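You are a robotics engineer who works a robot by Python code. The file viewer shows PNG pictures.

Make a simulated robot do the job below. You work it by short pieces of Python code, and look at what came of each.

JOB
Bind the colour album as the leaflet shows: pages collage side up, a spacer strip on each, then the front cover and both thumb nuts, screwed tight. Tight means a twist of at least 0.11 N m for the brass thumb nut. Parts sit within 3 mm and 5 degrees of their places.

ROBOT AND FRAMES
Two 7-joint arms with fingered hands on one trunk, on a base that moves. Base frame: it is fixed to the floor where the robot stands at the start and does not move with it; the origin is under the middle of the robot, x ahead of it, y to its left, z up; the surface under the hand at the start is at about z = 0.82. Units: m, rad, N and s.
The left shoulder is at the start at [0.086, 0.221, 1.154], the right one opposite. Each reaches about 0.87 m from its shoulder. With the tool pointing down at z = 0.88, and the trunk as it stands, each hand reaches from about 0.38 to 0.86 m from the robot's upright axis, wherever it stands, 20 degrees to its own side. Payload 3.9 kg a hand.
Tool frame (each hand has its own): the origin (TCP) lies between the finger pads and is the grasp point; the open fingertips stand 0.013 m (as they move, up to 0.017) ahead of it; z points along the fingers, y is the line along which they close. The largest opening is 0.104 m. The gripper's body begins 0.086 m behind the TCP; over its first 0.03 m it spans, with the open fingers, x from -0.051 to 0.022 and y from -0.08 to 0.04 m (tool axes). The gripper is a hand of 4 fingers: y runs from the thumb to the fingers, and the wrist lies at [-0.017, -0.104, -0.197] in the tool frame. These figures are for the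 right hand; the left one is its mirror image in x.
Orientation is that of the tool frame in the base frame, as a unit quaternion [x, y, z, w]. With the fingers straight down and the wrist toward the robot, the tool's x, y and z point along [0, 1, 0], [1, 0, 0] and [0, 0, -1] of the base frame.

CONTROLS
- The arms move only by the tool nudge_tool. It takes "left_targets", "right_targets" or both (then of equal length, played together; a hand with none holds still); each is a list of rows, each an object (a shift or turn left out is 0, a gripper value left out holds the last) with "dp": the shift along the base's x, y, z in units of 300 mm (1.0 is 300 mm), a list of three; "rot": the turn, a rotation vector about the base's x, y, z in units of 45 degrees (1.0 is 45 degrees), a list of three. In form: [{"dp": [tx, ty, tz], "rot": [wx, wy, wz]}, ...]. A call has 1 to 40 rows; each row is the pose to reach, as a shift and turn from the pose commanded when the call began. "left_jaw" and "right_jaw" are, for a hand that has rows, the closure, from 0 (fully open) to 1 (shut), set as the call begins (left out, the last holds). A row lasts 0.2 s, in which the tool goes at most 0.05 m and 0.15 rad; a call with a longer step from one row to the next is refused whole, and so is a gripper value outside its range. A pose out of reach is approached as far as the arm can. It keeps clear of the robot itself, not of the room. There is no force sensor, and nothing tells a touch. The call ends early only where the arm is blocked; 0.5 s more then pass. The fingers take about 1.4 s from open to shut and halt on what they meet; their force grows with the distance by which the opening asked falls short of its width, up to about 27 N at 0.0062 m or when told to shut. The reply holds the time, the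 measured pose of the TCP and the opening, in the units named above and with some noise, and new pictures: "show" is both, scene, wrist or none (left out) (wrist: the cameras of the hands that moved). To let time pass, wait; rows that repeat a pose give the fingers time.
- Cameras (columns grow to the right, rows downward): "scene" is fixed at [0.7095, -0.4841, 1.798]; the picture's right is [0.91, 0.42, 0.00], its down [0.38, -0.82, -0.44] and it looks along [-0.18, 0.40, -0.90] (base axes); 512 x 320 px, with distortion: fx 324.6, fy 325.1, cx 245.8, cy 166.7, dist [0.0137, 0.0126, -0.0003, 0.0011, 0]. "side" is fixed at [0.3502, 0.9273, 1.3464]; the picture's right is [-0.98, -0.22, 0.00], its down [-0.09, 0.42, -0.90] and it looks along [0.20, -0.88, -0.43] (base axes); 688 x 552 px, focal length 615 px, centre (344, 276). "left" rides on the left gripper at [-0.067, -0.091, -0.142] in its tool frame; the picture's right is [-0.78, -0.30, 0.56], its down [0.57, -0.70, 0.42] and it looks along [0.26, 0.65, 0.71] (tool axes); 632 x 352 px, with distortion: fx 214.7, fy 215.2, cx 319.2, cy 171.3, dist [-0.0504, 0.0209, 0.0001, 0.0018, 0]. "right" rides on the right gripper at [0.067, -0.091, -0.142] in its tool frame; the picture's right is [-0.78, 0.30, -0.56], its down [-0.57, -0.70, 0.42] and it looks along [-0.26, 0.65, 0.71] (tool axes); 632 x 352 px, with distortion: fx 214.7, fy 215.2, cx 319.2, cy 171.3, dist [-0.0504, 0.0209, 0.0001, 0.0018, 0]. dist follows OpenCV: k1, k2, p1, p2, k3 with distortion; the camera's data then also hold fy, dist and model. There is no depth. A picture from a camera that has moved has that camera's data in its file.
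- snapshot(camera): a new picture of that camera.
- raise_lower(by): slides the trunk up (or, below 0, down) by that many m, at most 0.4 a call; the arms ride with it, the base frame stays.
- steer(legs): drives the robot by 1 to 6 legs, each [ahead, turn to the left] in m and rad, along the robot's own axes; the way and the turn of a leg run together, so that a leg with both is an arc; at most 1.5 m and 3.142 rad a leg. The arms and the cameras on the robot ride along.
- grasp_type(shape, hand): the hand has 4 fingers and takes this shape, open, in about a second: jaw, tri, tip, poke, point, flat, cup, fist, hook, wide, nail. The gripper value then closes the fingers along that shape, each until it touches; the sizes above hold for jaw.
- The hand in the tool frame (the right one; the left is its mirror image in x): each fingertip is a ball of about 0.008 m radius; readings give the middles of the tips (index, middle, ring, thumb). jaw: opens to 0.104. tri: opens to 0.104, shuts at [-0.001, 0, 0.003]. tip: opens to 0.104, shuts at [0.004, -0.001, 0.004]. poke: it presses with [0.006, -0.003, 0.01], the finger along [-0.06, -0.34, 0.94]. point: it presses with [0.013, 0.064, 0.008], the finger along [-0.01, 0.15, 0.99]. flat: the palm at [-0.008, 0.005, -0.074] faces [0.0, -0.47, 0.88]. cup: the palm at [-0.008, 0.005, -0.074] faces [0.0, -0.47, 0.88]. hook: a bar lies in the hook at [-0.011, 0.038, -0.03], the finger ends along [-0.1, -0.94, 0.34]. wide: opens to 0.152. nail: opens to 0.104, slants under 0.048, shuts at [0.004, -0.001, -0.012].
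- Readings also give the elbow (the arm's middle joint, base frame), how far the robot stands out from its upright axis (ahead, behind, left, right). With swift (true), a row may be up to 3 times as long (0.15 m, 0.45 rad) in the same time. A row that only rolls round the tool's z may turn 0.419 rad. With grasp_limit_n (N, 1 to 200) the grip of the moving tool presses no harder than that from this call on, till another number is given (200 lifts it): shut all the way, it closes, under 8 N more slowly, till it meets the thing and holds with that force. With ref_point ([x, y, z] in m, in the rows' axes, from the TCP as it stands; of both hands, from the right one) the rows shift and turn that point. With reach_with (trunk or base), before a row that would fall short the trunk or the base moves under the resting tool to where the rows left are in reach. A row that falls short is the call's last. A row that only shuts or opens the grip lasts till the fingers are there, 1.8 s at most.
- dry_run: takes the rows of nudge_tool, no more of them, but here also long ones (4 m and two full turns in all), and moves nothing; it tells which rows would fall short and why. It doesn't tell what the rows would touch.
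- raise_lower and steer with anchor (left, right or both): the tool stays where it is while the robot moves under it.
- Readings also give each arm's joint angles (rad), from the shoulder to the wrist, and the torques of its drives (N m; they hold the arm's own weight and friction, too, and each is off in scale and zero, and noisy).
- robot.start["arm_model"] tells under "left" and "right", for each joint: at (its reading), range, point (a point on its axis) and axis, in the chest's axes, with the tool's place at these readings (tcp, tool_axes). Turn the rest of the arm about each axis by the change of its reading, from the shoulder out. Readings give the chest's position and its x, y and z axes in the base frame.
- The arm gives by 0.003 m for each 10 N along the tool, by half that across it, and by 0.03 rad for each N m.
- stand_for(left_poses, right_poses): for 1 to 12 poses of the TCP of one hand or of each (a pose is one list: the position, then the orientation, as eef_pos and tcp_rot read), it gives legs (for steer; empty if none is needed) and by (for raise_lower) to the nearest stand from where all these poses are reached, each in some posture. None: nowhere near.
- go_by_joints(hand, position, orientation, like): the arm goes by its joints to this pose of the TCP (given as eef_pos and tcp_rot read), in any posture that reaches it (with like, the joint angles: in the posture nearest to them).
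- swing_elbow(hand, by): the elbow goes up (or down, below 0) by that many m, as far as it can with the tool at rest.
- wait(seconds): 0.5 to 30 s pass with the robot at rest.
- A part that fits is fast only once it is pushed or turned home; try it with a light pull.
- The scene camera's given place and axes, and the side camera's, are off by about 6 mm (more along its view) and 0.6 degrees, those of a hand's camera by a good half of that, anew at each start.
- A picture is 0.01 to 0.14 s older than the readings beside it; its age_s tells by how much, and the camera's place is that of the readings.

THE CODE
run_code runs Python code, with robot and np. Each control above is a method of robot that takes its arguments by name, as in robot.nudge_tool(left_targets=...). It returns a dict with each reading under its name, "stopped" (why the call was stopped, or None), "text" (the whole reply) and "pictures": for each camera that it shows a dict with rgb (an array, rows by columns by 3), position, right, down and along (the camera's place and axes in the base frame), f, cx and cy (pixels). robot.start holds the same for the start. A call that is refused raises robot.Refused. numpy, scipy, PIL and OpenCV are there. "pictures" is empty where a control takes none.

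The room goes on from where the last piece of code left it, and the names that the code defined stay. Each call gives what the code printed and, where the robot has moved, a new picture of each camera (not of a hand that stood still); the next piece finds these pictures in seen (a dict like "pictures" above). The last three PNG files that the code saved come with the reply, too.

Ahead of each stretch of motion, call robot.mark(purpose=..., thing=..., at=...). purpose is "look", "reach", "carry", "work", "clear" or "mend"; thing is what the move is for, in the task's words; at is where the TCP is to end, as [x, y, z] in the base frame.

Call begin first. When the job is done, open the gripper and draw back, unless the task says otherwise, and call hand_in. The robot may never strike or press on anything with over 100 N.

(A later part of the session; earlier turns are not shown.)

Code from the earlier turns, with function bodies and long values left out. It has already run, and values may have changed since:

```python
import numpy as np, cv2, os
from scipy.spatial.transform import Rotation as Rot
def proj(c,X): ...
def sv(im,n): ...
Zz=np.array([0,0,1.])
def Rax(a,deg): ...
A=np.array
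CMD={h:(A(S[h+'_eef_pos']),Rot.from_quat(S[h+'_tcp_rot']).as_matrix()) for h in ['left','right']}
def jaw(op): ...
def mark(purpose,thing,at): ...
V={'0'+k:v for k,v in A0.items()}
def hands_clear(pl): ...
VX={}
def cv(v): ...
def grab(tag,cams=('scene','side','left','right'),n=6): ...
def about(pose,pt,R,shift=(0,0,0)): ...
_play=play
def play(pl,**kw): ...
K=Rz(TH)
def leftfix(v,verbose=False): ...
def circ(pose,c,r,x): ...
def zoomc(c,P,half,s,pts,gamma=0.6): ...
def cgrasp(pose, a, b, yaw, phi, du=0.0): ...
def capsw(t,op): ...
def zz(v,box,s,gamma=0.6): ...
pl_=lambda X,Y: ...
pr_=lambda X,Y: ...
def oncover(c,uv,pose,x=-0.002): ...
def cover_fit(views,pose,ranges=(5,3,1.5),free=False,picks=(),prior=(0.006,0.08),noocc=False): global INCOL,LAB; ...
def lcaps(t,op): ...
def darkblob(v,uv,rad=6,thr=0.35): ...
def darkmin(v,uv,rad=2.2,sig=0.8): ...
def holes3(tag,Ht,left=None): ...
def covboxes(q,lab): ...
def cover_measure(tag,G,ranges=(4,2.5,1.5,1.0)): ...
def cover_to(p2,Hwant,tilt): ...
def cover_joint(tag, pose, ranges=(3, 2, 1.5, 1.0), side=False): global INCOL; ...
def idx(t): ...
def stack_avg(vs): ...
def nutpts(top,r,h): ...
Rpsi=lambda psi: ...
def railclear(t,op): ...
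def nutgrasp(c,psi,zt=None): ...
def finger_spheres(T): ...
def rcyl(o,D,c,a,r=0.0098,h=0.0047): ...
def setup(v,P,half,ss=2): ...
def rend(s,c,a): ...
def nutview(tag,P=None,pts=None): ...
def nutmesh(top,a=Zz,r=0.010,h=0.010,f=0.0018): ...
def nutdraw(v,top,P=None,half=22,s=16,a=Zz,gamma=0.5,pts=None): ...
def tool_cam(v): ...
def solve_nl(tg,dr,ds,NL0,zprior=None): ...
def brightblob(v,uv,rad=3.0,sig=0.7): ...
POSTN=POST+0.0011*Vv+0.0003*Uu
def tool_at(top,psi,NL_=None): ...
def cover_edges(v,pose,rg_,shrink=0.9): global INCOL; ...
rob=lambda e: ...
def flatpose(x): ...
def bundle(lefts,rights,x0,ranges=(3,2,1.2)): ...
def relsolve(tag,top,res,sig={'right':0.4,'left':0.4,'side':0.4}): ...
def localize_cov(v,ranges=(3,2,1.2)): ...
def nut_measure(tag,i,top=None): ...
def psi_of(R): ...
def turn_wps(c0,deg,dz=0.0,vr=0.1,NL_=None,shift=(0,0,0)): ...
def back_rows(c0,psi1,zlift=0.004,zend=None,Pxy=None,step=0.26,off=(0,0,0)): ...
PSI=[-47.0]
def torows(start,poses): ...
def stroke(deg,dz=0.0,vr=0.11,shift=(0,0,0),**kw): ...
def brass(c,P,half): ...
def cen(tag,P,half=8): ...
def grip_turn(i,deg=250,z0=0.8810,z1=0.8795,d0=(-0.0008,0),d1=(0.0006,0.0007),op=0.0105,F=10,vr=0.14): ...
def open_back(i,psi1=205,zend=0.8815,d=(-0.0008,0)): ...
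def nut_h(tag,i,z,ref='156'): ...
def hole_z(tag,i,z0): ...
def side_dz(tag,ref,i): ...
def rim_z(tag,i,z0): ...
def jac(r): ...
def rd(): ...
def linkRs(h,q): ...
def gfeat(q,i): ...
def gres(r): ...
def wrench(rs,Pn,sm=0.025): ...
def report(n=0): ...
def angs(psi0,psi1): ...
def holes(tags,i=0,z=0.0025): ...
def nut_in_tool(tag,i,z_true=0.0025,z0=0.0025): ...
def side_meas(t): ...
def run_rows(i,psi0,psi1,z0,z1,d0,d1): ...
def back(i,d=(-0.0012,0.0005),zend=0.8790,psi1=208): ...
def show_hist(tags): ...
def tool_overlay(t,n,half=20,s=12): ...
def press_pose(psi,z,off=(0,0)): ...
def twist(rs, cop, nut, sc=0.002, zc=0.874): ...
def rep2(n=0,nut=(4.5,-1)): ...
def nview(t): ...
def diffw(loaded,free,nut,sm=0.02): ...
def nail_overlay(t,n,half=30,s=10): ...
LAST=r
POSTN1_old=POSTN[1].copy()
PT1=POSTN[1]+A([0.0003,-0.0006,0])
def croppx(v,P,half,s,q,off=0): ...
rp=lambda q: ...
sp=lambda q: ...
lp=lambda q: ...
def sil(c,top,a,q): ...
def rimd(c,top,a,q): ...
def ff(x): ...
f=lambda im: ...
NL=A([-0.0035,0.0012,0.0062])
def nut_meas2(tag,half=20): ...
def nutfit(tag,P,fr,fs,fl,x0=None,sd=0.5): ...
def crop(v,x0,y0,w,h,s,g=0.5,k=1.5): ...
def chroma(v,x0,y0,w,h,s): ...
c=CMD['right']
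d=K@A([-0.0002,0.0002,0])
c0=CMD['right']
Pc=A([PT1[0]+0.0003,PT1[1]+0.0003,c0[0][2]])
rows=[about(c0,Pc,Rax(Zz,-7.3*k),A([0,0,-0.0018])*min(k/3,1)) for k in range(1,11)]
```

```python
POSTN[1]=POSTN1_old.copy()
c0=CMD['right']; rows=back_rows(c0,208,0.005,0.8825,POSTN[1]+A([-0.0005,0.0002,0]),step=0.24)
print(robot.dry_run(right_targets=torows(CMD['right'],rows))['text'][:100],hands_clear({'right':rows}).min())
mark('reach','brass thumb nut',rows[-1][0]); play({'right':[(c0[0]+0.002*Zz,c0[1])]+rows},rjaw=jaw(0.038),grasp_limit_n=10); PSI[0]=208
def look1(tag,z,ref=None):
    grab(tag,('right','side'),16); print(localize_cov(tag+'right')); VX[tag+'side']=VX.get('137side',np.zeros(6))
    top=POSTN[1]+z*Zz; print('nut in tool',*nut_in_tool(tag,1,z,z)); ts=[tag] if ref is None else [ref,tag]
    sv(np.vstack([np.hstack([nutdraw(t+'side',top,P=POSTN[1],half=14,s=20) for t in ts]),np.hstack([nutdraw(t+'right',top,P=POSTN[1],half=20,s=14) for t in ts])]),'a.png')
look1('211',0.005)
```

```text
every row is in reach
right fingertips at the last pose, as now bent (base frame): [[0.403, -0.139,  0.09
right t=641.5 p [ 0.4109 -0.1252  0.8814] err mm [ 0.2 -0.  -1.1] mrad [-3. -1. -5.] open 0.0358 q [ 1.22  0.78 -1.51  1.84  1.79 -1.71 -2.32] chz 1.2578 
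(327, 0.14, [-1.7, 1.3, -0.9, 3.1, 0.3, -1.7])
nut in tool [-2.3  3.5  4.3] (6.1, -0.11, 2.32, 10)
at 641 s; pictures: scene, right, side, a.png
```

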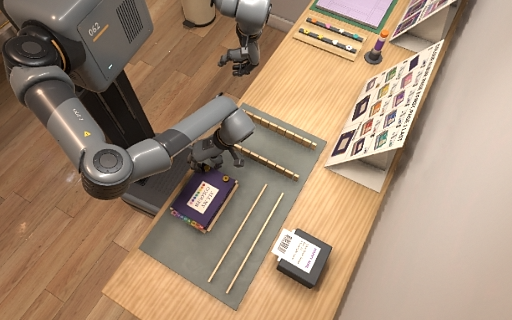

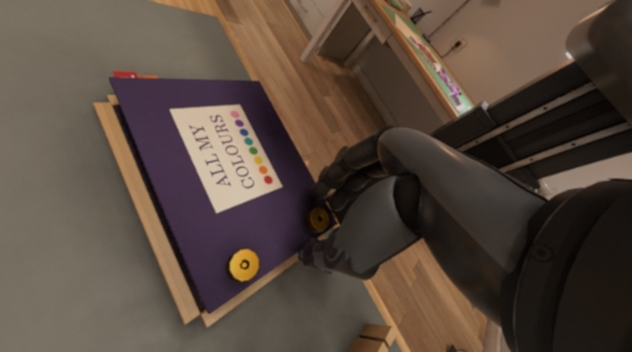

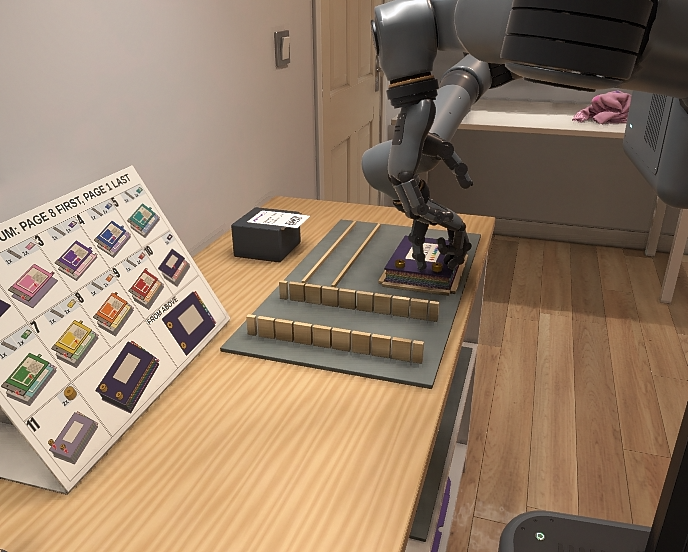

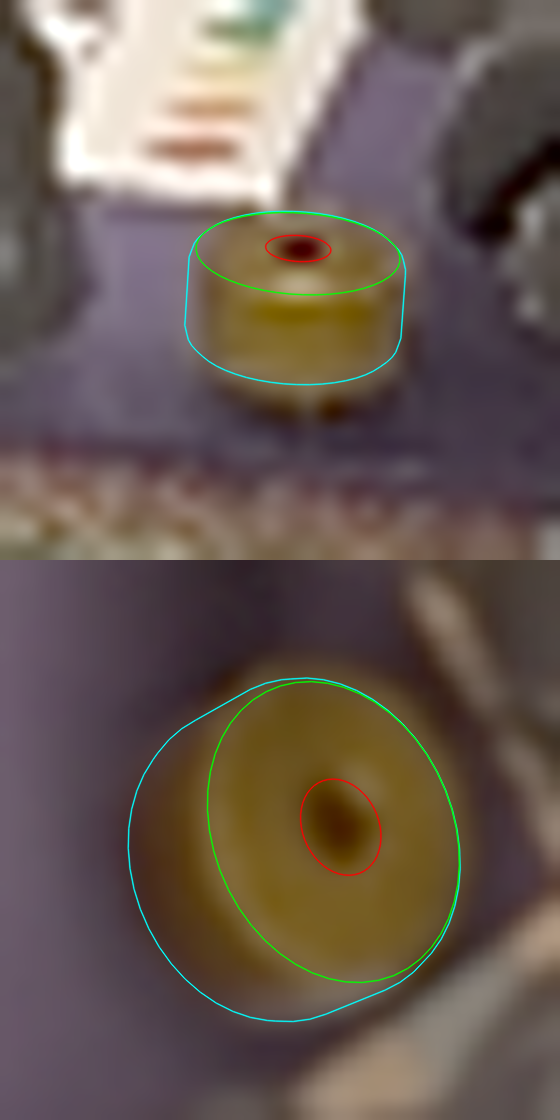

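```python
import inspect
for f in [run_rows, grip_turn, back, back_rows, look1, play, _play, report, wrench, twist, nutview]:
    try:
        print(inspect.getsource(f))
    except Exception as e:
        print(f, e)
print(PSI, POSTN, PT1, CMD['right'])
```

```text
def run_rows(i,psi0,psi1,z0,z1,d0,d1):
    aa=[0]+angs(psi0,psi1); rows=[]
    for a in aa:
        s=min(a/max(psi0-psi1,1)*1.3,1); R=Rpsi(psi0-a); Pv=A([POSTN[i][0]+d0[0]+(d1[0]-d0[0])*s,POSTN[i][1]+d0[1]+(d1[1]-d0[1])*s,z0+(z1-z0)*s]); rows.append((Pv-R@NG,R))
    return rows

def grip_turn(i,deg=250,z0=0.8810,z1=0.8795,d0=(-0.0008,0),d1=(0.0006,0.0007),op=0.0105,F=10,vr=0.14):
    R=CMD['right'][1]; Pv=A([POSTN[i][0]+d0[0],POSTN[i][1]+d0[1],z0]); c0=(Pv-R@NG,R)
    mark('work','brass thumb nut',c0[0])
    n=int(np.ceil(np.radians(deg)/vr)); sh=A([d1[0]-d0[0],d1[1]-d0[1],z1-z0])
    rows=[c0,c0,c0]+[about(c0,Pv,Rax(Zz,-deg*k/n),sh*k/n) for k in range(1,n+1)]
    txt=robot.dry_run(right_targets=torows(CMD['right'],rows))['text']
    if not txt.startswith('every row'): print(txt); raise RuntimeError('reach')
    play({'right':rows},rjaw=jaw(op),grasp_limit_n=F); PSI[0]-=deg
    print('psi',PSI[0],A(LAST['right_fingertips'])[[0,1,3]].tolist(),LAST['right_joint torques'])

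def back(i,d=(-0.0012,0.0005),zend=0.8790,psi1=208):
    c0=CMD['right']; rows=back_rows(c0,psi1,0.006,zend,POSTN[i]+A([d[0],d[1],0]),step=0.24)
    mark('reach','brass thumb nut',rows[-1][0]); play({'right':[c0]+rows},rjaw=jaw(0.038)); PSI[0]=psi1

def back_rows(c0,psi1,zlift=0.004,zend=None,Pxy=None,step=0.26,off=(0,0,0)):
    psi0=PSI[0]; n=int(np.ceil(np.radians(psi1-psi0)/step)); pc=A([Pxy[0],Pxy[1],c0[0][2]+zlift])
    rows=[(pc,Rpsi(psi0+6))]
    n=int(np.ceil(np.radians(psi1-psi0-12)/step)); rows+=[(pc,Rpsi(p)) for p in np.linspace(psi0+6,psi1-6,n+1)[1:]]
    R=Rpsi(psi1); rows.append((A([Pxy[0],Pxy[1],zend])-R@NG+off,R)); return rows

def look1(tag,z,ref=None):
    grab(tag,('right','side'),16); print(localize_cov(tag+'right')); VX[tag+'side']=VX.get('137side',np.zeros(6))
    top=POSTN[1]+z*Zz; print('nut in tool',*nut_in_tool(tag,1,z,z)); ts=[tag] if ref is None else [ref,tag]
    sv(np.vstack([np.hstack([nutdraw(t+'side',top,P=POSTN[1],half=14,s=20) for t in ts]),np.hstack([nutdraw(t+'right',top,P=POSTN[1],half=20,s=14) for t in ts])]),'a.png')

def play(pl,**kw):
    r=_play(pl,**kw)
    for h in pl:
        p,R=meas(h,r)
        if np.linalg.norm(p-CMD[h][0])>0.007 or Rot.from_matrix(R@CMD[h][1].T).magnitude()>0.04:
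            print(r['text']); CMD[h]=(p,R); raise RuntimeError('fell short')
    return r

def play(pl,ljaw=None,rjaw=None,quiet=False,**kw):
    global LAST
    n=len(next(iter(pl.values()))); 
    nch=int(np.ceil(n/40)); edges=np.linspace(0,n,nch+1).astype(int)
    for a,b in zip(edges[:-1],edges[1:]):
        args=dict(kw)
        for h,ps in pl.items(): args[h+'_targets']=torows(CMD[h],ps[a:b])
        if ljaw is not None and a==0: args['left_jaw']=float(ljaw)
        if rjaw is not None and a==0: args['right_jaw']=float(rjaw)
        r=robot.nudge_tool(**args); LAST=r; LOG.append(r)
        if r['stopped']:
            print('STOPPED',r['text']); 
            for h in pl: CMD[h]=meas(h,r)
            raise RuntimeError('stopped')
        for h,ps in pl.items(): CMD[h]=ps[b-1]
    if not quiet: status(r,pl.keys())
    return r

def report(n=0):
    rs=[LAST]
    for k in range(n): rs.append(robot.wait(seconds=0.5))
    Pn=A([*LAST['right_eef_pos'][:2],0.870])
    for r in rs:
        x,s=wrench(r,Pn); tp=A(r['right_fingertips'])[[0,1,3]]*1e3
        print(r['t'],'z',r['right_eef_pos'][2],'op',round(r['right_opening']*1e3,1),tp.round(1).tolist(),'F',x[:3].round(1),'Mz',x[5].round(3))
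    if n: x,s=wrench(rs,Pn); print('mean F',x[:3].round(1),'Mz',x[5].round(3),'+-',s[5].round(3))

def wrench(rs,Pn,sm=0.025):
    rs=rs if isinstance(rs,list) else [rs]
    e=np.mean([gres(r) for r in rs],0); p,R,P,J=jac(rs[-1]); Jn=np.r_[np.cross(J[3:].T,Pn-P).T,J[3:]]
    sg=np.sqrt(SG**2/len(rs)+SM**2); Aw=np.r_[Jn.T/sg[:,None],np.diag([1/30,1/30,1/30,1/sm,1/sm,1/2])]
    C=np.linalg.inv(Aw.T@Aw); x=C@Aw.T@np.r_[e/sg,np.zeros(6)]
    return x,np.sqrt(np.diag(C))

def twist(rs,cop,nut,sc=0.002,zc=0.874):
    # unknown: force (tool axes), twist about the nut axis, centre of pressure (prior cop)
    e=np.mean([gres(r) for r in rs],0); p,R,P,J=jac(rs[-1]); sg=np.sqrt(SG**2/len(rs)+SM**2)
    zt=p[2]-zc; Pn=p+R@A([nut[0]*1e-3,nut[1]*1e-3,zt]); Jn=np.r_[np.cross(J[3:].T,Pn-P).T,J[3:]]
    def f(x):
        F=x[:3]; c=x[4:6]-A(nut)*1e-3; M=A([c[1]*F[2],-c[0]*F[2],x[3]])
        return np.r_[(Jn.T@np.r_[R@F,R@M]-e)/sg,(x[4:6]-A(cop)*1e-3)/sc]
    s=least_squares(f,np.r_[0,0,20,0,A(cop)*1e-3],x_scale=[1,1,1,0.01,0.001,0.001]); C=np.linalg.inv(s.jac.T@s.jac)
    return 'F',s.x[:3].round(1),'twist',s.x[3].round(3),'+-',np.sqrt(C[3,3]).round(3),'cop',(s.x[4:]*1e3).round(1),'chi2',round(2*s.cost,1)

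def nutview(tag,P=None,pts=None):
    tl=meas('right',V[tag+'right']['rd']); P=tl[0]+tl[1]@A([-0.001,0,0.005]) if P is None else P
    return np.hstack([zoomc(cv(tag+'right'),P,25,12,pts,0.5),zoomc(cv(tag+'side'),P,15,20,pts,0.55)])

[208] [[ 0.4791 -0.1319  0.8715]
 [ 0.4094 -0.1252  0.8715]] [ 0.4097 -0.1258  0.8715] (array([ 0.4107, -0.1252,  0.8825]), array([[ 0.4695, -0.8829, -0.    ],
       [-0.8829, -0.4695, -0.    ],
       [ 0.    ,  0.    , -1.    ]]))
at 641 s; pictures: none, as the robot has not moved
```

```python
def stroke1(z0,z1,psi1=-43,F=10):
    rows=run_rows(1,208,psi1,z0,z1,(-0.0012,0.0008),(-0.0002,0.0002))
    rr=[rows[0]]*2+rows
    txt=robot.dry_run(right_targets=torows(CMD['right'],rr))['text']
    if not txt.startswith('every row'): print(txt); raise RuntimeError('reach')
    mark('work','brass thumb nut',rows[-1][0]); play({'right':rr},rjaw=jaw(0.0105),grasp_limit_n=F); PSI[0]=psi1
    report(0); print(LAST['right_joint angles'] if 'right_joint angles' in LAST else [k for k in LAST if 'joint' in k])
stroke1(0.8800,0.8790)
grab('212',('right','side'),8)
back(1)
look1('213',0.0047,ref='211')
```

```text
Traceback (most recent call last):
  File "code344", line 8, in <module>
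    stroke1(0.8800,0.8790)
    ~~~~~~~^^^^^^^^^^^^^^^
  File "code344", line 4, in stroke1
    txt=robot.dry_run(right_targets=torows(CMD['right'],rr))['text']
        ~~~~~~~~~~~~~^^^^^^^^^^^^^^^^^^^^^^^^^^^^^^^^^^^^^^^
Refused: the rows must be a list of 1 to 40 entries
at 641 s; pictures: none, as the robot has not moved
```

```python
print(len(run_rows(1,208,-43,0.88,0.879,(-0.0012,0.0008),(-0.0002,0.0002))))
print([k for k in LAST.keys()])
```

```text
40
['stopped', 'text', 't', 'left_eef_pos', 'left_tcp_rot', 'left_opening', 'left_shape', 'left_fingertips', 'left_joint angles', 'left_joint torques', 'left_elbow', 'right_eef_pos', 'right_tcp_rot', 'right_opening', 'right_shape', 'right_fingertips', 'right_joint angles', 'right_joint torques', 'right_elbow', "right joints allow a turn about the tool's z of", 'trunk travel left (down, up)', 'robot x, y, heading', 'stands out', 'chest position', 'chest axes', 'pictures']
at 641 s; pictures: none, as the robot has not moved
```

```python
def stroke1(z0,z1,psi1=-43,F=10):
    rows=run_rows(1,208,psi1,z0,z1,(-0.0012,0.0008),(-0.0002,0.0002))
    txt=robot.dry_run(right_targets=torows(CMD['right'],rows[-40:]))['text']
    if not txt.startswith('every row'): print(txt); raise RuntimeError('reach')
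    mark('work','brass thumb nut',rows[-1][0]); play({'right':[rows[0]]*2+rows},rjaw=jaw(0.0105),grasp_limit_n=F); PSI[0]=psi1
    report(0); print(LAST['right_joint angles'])
stroke1(0.8800,0.8790)
grab('212',('right','side'),8)
back(1)
look1('213',0.0047,ref='211')
```

```text
right t=650.5 p [ 0.406  -0.1239  0.8785] err mm [-2.8 -0.7 -0.5] mrad [1. 3. 2.] open 0.0162 q [ 0.26  0.64 -1.09  2.19 -0.1  -1.95  1.87] chz 1.2582 
650.5 z 0.8785 op 16.2 [[8.0, 13.8, 2.8], [-10.7, 13.8, 2.0], [1.4, -13.3, 1.8]] F [ 1.5  0.3 -1.2] Mz -0.003
[0.264, 0.635, -1.089, 2.194, -0.096, -1.946, 1.874]
right t=656.3 p [ 0.4096 -0.1241  0.8783] err mm [-0.4  0.8 -0.7] mrad [-1.  3. -3.] open 0.0388 q [ 1.22  0.78 -1.52  1.84  1.79 -1.7  -2.33] chz 1.2579 
(330, 0.17, [-2.2, -0.1, -0.8, -1.3, 5.0, 0.6])
nut in tool [-0.6  2.1  1.9] (5.14, 0.24, 1.99, 9)
at 656 s; pictures: scene, right, side, a.png
```

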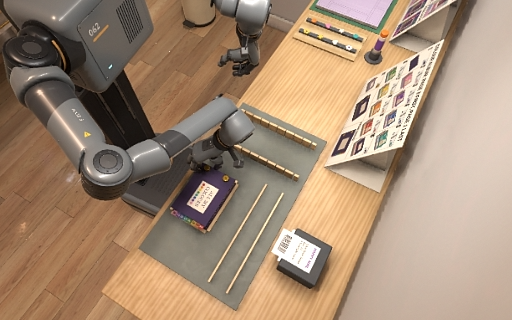

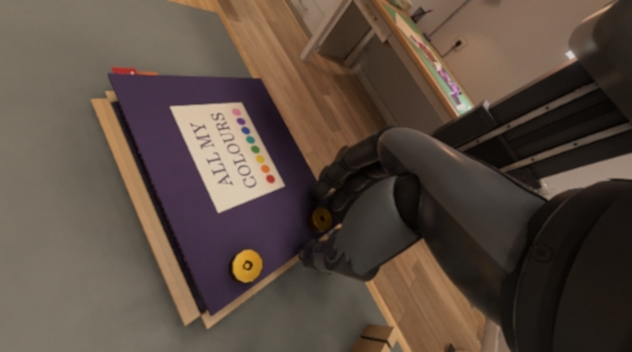

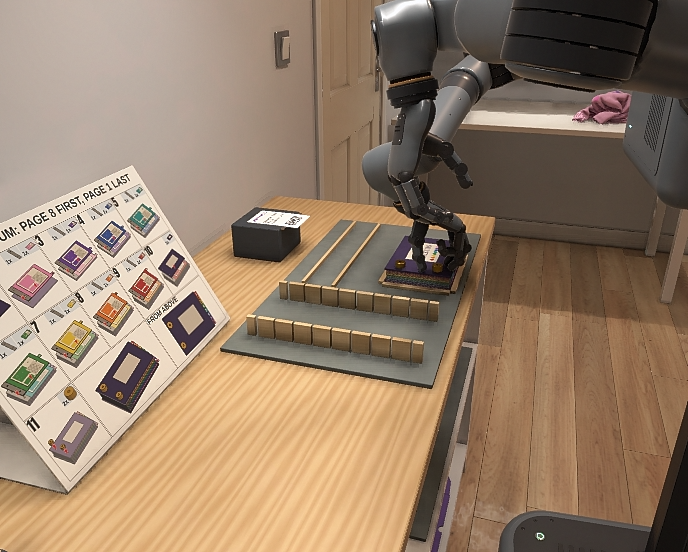

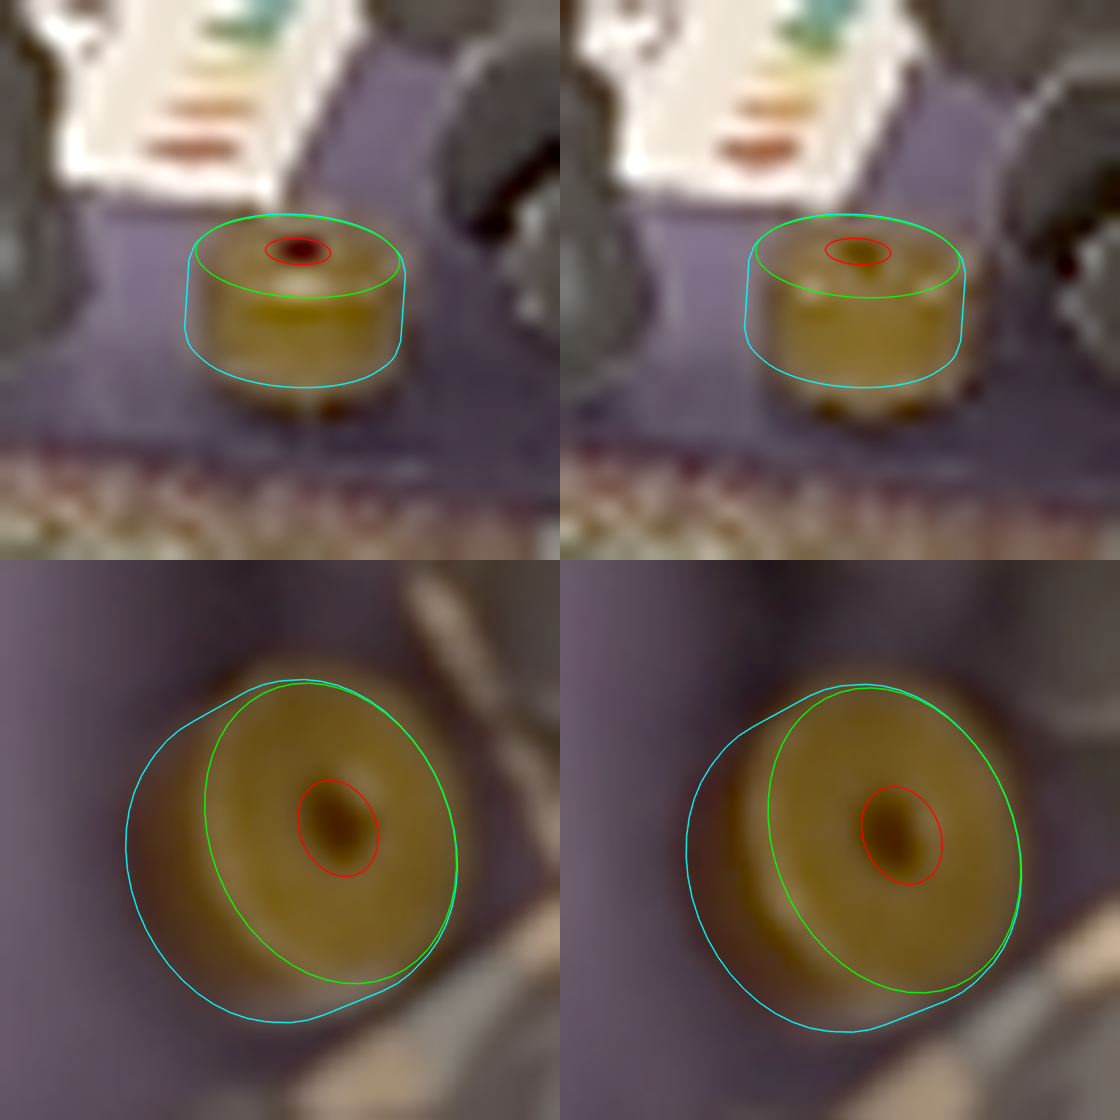

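```python
stroke1(0.8795,0.8785)
back(1,zend=0.8785)
grab('214',('right','side'),12)
stroke1(0.8790,0.8780)
back(1,zend=0.8780)
look1('215',0.0037,ref='213')
```

```text
right t=666.4 p [ 0.4093 -0.122   0.8788] err mm [0.5 1.2 0.3] mrad [ 1.  3. -1.] open 0.0122 q [ 0.27  0.64 -1.09  2.19 -0.09 -1.95  1.88] chz 1.2584 
666.4 z 0.8788 op 12.2 [[7.9, 13.8, 3.8], [-11.3, 12.5, 4.3], [-0.5, -13.8, 2.0]] F [ 0.9 -0.5  0.1] Mz 0.098
[0.274, 0.641, -1.094, 2.194, -0.086, -1.948, 1.885]
right t=672.2 p [ 0.411  -0.1255  0.8791] err mm [ 1.  -0.6  0.6] mrad [ 0.  0. -2.] open 0.0382 q [ 1.23  0.78 -1.53  1.84  1.79 -1.68 -2.33] chz 1.2585 
right t=682.1 p [ 0.4079 -0.1244  0.8789] err mm [-0.9 -1.2  0.9] mrad [-1. -3. -8.] open 0.0131 q [ 0.28  0.64 -1.1   2.19 -0.09 -1.95  1.9 ] chz 1.2566 
682.1 z 0.8789 op 13.1 [[8.1, 12.9, 4.7], [-11.2, 11.9, 2.3], [-0.4, -14.1, 1.5]] F [0.1 2.1 0.1] Mz -0.099
[0.276, 0.644, -1.101, 2.192, -0.089, -1.951, 1.899]
right t=687.8 p [ 0.4101 -0.1257  0.8771] err mm [ 0.1 -0.8 -0.9] mrad [ 1.  2. -0.] open 0.0399 q [ 1.23  0.78 -1.54  1.84  1.79 -1.68 -2.33] chz 1.2593 
(334, 0.18, [-2.1, 0.8, -0.9, 0.9, 1.4, -1.5])
nut in tool [-2.3  2.3  1.3] (4.29, 0.14, 2.06, 14)
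at 688 s; pictures: scene, side, a.png
```

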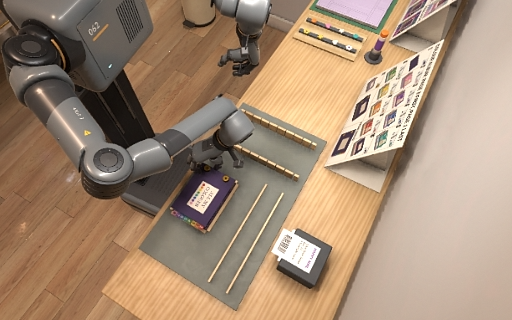

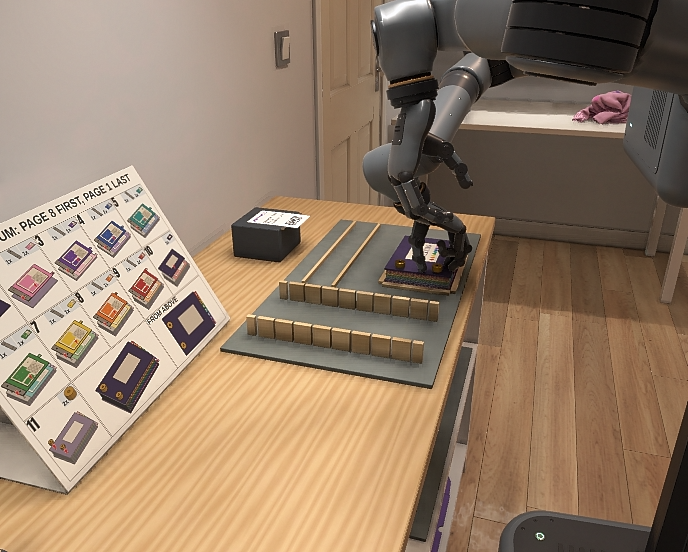

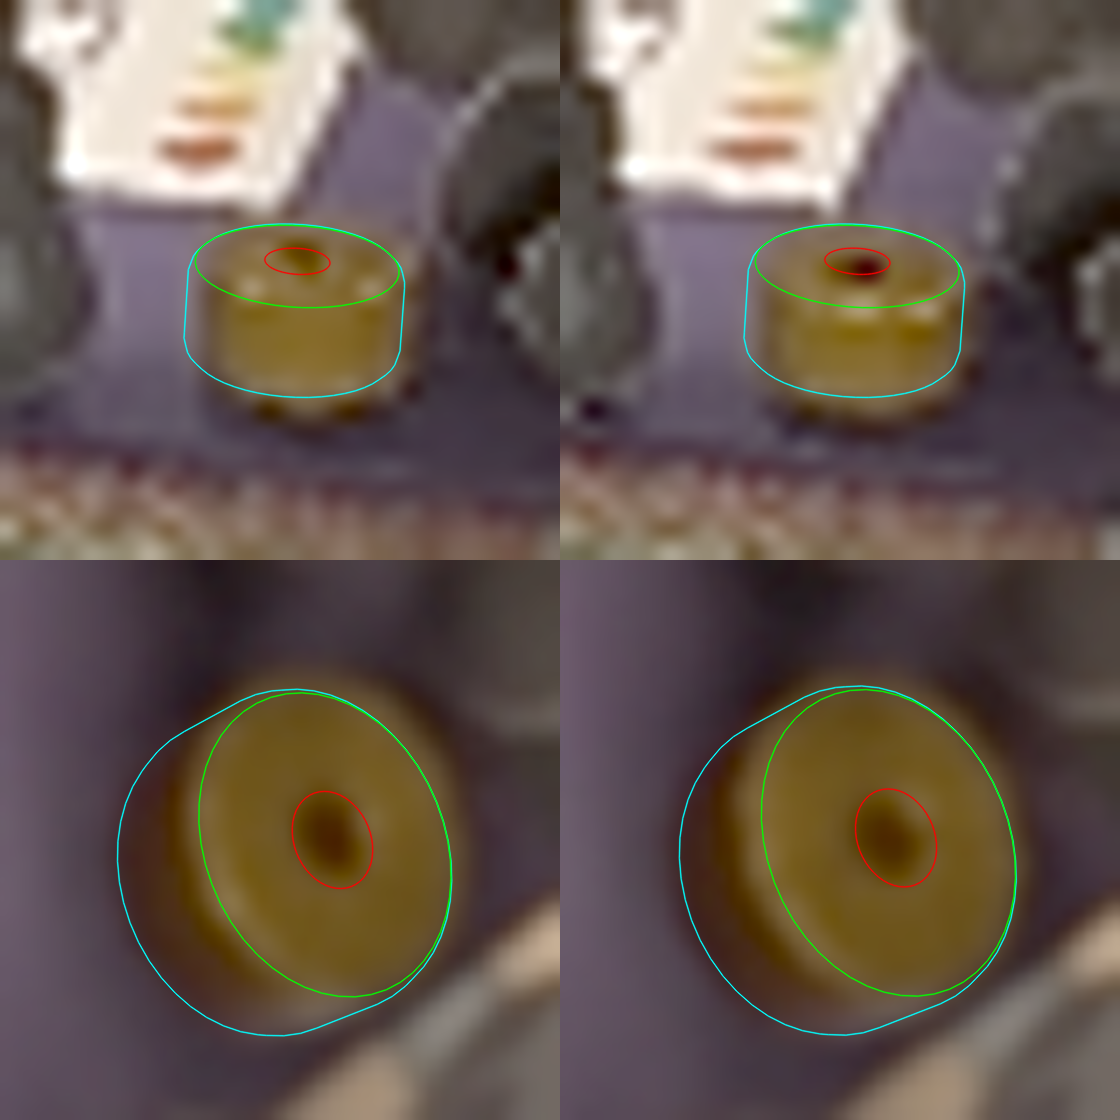

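```python
stroke1(0.8782,0.8772)
back(1,zend=0.8778)
grab('216',('right','side'),16)
stroke1(0.8778,0.8768)
back(1,zend=0.8778)
look1('217',0.0027,ref='216')
```

```text
right t=697.9 p [ 0.4101 -0.1227  0.8755] err mm [ 1.3  0.5 -1.7] mrad [ 2. -4. -4.] open 0.0146 q [ 0.28  0.65 -1.1   2.2  -0.09 -1.94  1.9 ] chz 1.2577 
697.9 z 0.8755 op 14.6 [[8.6, 13.4, 2.8], [-11.0, 12.6, 3.1], [-1.6, -14.9, 1.7]] F [ 0.7 -0.5  0.4] Mz -0.012
[0.279, 0.649, -1.103, 2.196, -0.086, -1.943, 1.897]
right t=703.5 p [ 0.4111 -0.1251  0.8776] err mm [ 1.1 -0.2 -0.2] mrad [-3.  2. -2.] open 0.0387 q [ 1.24  0.78 -1.54  1.84  1.8  -1.68 -2.33] chz 1.2569 
right t=713.9 p [ 0.4075 -0.1233  0.8759] err mm [-1.3 -0.1 -0.9] mrad [ 6.  1. -4.] open 0.0135 q [ 0.28  0.65 -1.1   2.19 -0.08 -1.94  1.9 ] chz 1.2571 
713.9 z 0.8759 op 13.5 [[8.0, 14.1, 3.6], [-10.9, 12.8, 3.7], [-0.6, -13.4, 2.1]] F [-0.7  1.2 -1.9] Mz -0.028
[0.276, 0.646, -1.101, 2.194, -0.084, -1.943, 1.899]
right t=719.6 p [ 0.4096 -0.125   0.8765] err mm [-0.4 -0.1 -1.3] mrad [ 3.  1. -0.] open 0.0396 q [ 1.25  0.78 -1.55  1.84  1.81 -1.67 -2.34] chz 1.2562 
(332, 0.14, [-0.1, 1.3, -1.4, 1.2, 2.0, -1.4])
nut in tool [0.1 2.4 3. ] (3.59, 0.16, 2.01, 14)
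at 720 s; pictures: scene, side, a.png
```

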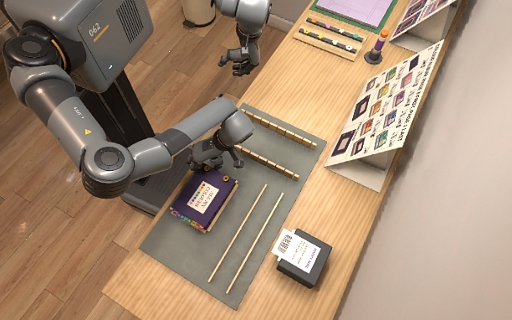

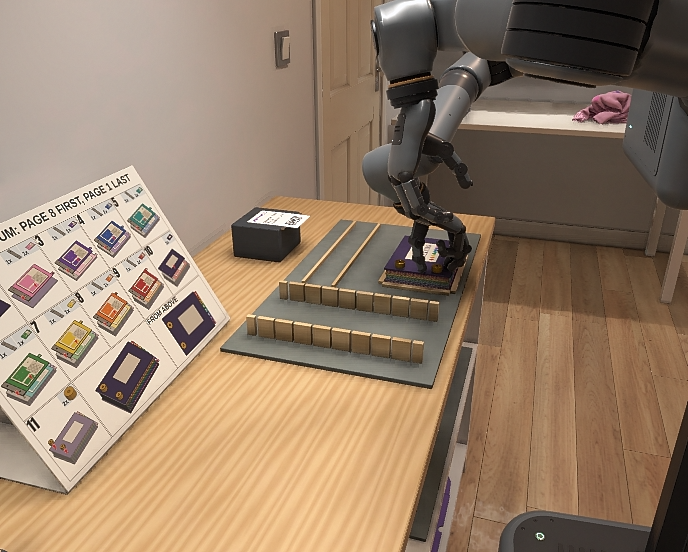

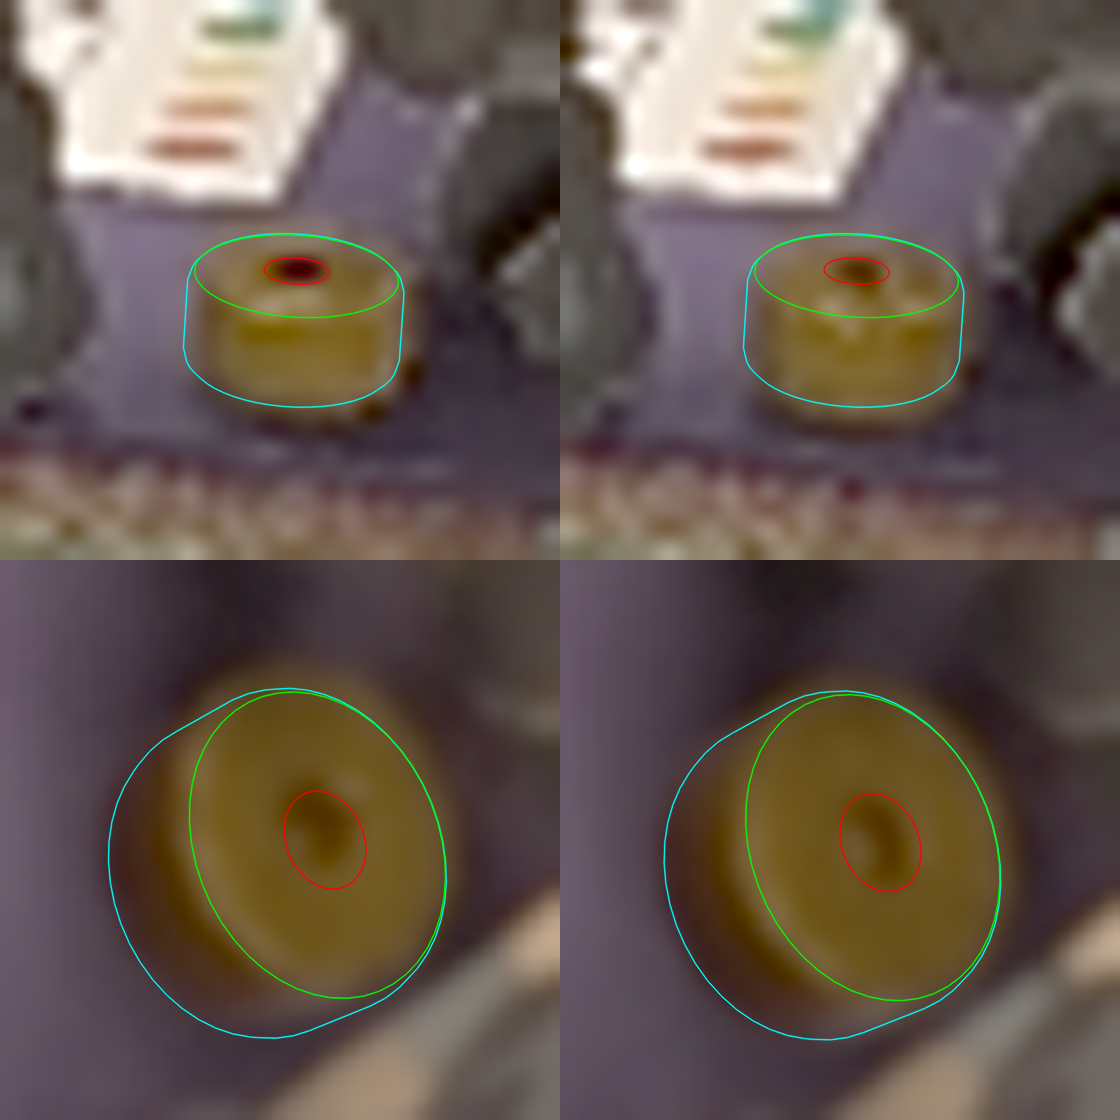

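```python
ts=['211','213','214','215','216','217']
for t in ts: VX[t+'side']=VX.get('137side',np.zeros(6))
top1=POSTN[1]+0.0025*Zz; top0=POSTN[0]+0.0025*Zz
r1=np.hstack([nutdraw(t+'side',top1,P=POSTN[1],half=11,s=14) for t in ts])
r0=np.hstack([nutdraw(t+'side',top0,P=POSTN[0],half=11,s=14) for t in ts])
sv(np.vstack([r1,r0]),'a.png')
```

```text
at 720 s; pictures: a.png
```

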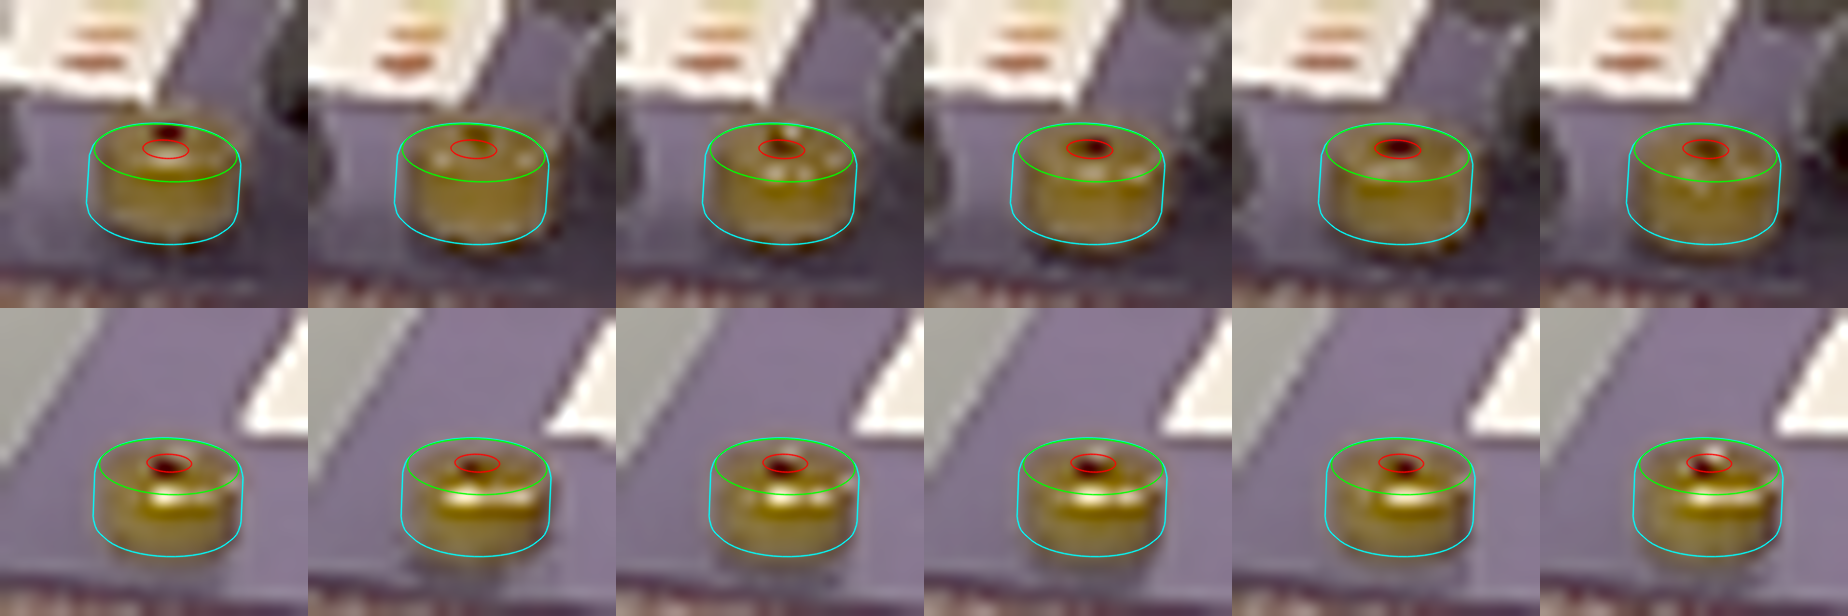

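```python
stroke1(0.8775,0.8766)
back(1,zend=0.8778)
look1('218',0.0025,ref='217')
ts=['215','216','217','218']
sv(holes(ts,1),'b.png')
```

```text
right t=729.5 p [ 0.4091 -0.1238  0.8761] err mm [ 0.3 -0.6 -0.5] mrad [-4. -6. -1.] open 0.0145 q [ 0.3   0.66 -1.12  2.19 -0.07 -1.94  1.92] chz 1.2577 
729.5 z 0.8761 op 14.5 [[7.8, 11.2, 3.1], [-11.2, 12.8, 2.7], [1.2, -15.4, 2.4]] F [-2.4 -1.5 -1. ] Mz -0.087
[0.3, 0.663, -1.122, 2.192, -0.066, -1.941, 1.922]
right t=735.2 p [ 0.4094 -0.1253  0.8771] err mm [-0.6 -0.4 -0.7] mrad [ 1.  2. -2.] open 0.0375 q [ 1.26  0.78 -1.56  1.84  1.81 -1.66 -2.34] chz 1.2578 
(308, 0.11, [0.4, 2.0, -1.8, -0.4, 2.6, -0.2])
nut in tool [0.7 3.1 4. ] (3.65, 0.1, 1.99, 17)
at 735 s; pictures: scene, side, a.png, b.png
```

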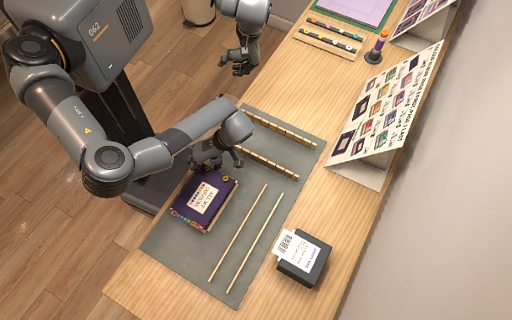

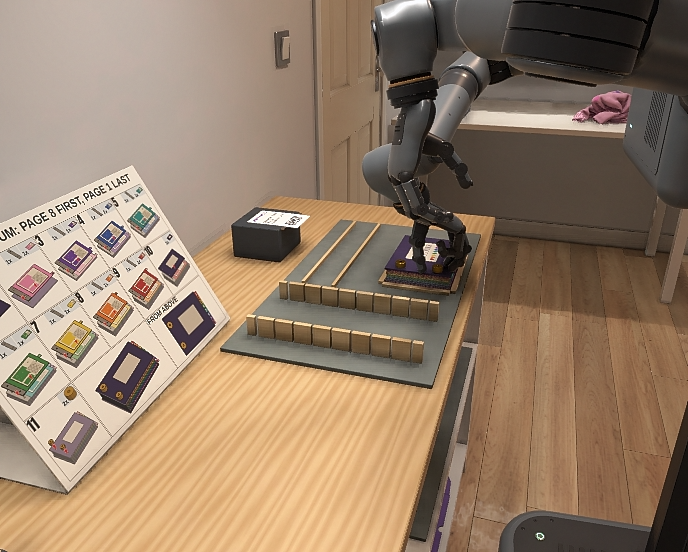

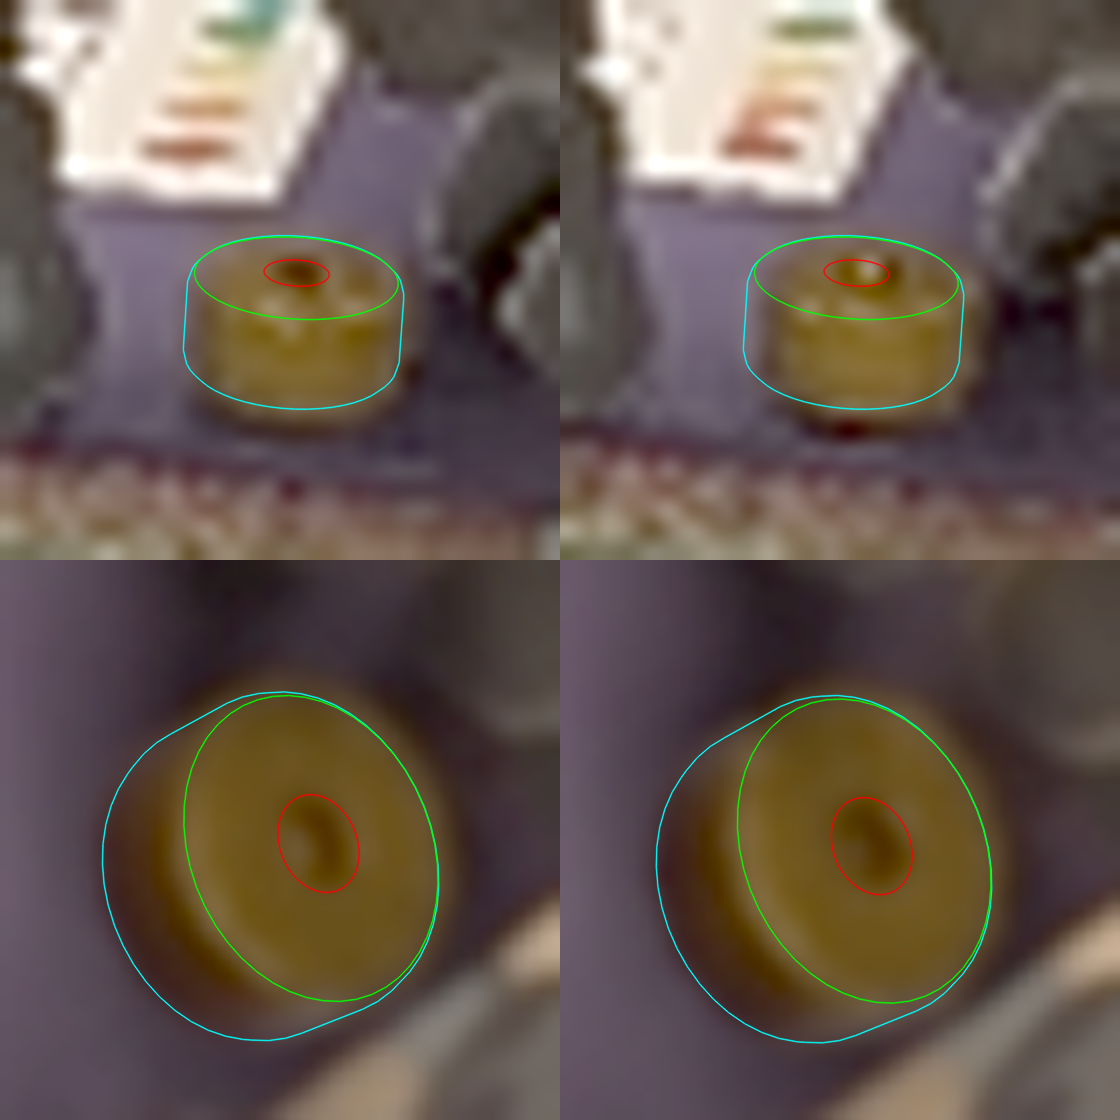

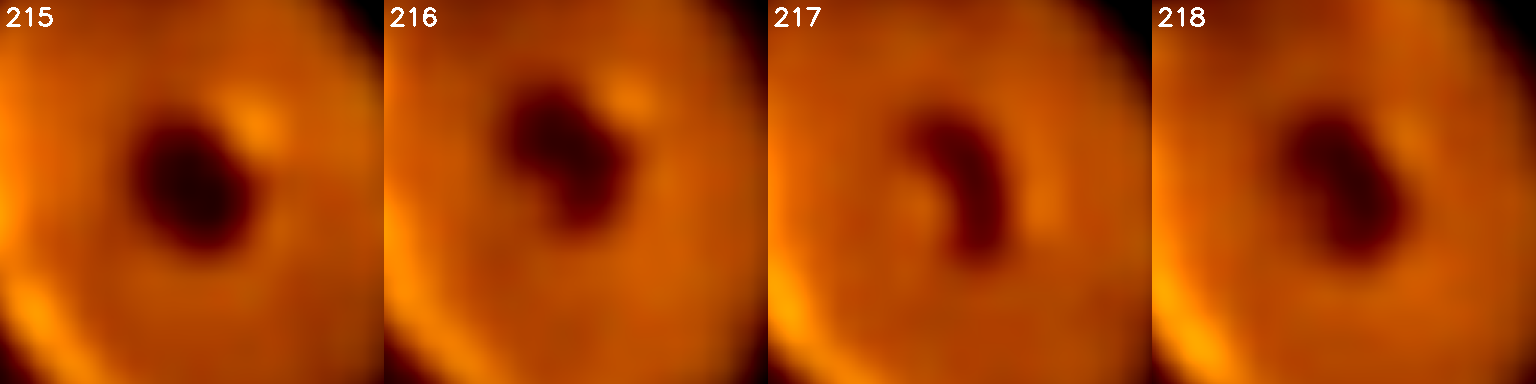

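```python
for k in V:
    if k.endswith('right') and k[:3].isdigit() and 180<=int(k[:3])<=206:
        r=V[k]['rd']; R=Rot.from_quat(r['right_tcp_rot']).as_matrix(); psi=np.degrees(np.arctan2(R[1,1],R[0,1]))%360
        print(k,r['t'],r['right_eef_pos'],round(psi),r['right_shape'],round(r['right_opening']*1e3,1),(A(r['right_fingertips'])[[0,1,3]]*1e3).round(0).tolist())
```

```text
180right 521.9 [0.4793, -0.1345, 0.8744] 162 tri 11.9 [[8.0, 9.0, 1.0], [-11.0, 14.0, 3.0], [1.0, -10.0, 1.0]]
181right 525.0 [0.4753, -0.1337, 0.8745] 88 tri 9.2 [[7.0, 9.0, 3.0], [-11.0, 12.0, 3.0], [-2.0, -10.0, 2.0]]
182right 531.9 [0.4787, -0.1268, 0.8778] 320 tri 6.9 [[7.0, 4.0, 1.0], [-11.0, 13.0, 4.0], [1.0, -7.0, 2.0]]
183right 537.9 [0.4793, -0.1316, 0.8789] 208 tri 38.7 [[8.0, 29.0, 5.0], [-11.0, 28.0, 4.0], [0.0, -28.0, 4.0]]
184right 540.5 [0.4785, -0.1342, 0.8744] 139 tri 11.0 [[7.0, 12.0, 3.0], [-11.0, 11.0, 2.0], [0.0, -9.0, 2.0]]
185right 551.4 [0.477, -0.1308, 0.8755] 317 tri 9.6 [[8.0, 13.0, 3.0], [-11.0, 12.0, 4.0], [-1.0, -14.0, 3.0]]
186right 559.5 [0.4806, -0.131, 0.8773] 208 tri 38.3 [[8.0, 27.0, 4.0], [-11.0, 27.0, 4.0], [0.0, -28.0, 3.0]]
187right 574.2 [0.4808, -0.1317, 0.8784] 208 tri 38.1 [[9.0, 26.0, 4.0], [-11.0, 27.0, 4.0], [0.0, -28.0, 3.0]]
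188right 577.4 [0.479, -0.1349, 0.8809] 208 tri 10.2 [[8.0, 12.0, 3.0], [-11.0, 8.0, 0.0], [0.0, -13.0, 3.0]]
189right 580.0 [0.4787, -0.1336, 0.8823] 166 tri 8.3 [[8.0, 9.0, 4.0], [-11.0, 8.0, -0.0], [-2.0, -7.0, 0.0]]
190right 583.6 [0.477, -0.13, 0.8818] 110 tri 8.0 [[6.0, 6.0, 2.0], [-11.0, 7.0, 0.0], [-6.0, -8.0, 1.0]]
191right 585.2 [0.4792, -0.1296, 0.8813] 89 tri 8.9 [[7.0, 7.0, 2.0], [-10.0, 12.0, 4.0], [-7.0, -8.0, 1.0]]
192right 589.8 [0.4808, -0.1333, 0.8889] 208 tri 6.8 [[9.0, 12.0, 4.0], [-11.0, 11.0, 5.0], [-0.0, -12.0, 4.0]]
193right 594.3 [0.4713, -0.1324, 0.8837] 110 tri 7.8 [[9.0, 12.0, 4.0], [-11.0, 9.0, 2.0], [-0.0, -13.0, 3.0]]
194right 600.4 [0.4804, -0.1328, 0.8923] 188 nail 29.4 [[9.0, 21.0, -12.0], [-11.0, -4.0, -47.0], [1.0, -24.0, -13.0]]
195right 601.7 [0.4745, -0.1272, 0.8652] 188 nail 29.5 [[9.0, 21.0, -12.0], [-11.0, -4.0, -47.0], [1.0, -24.0, -13.0]]
196right 603.3 [0.4759, -0.1265, 0.8663] 188 nail 14.3 [[8.0, 12.0, -12.0], [-11.0, -5.0, -52.0], [2.0, -18.0, -14.0]]
197right 604.7 [0.4769, -0.1243, 0.8676] 153 nail 10.9 [[8.0, 11.0, -12.0], [-10.0, -3.0, -55.0], [-2.0, -16.0, -13.0]]
198right 606.9 [0.4823, -0.1231, 0.8655] 128 nail 10.3 [[8.0, 10.0, -13.0], [-11.0, -3.0, -57.0], [-2.0, -16.0, -15.0]]
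199right 611.1 [0.4803, -0.1298, 0.8633] 128 nail 36.8 [[10.0, 25.0, -12.0], [-12.0, -3.0, -46.0], [2.0, -28.0, -13.0]]
200right 615.4 [0.478, -0.1306, 0.8645] 86 nail 11.3 [[8.0, 11.0, -12.0], [-11.0, -4.0, -54.0], [-2.0, -17.0, -14.0]]
201right 619.4 [0.4771, -0.1281, 0.8618] 36 nail 10.0 [[8.0, 10.0, -12.0], [-11.0, -2.0, -57.0], [0.0, -16.0, -14.0]]
202right 622.9 [0.4902, -0.1206, 0.9061] 30 nail 40.4 [[9.0, 27.0, -12.0], [-11.0, -4.0, -46.0], [1.0, -29.0, -13.0]]
203right 626.0 [0.6657, 0.0002, 0.8628] 6 tri 29.2 [[9.0, 20.0, 4.0], [-11.0, 21.0, 2.0], [0.0, -22.0, 2.0]]
204right 629.8 [0.6693, 0.0008, 0.8625] 6 tri 14.1 [[8.0, 14.0, 3.0], [-11.0, 15.0, 3.0], [-1.0, -14.0, 3.0]]
206right 632.3 [0.4059, -0.1257, 0.8895] 28 tri 10.3 [[8.0, 14.0, 5.0], [-11.0, 14.0, 4.0], [-1.0, -14.0, 3.0]]
at 735 s; pictures: none, as the robot has not moved
```

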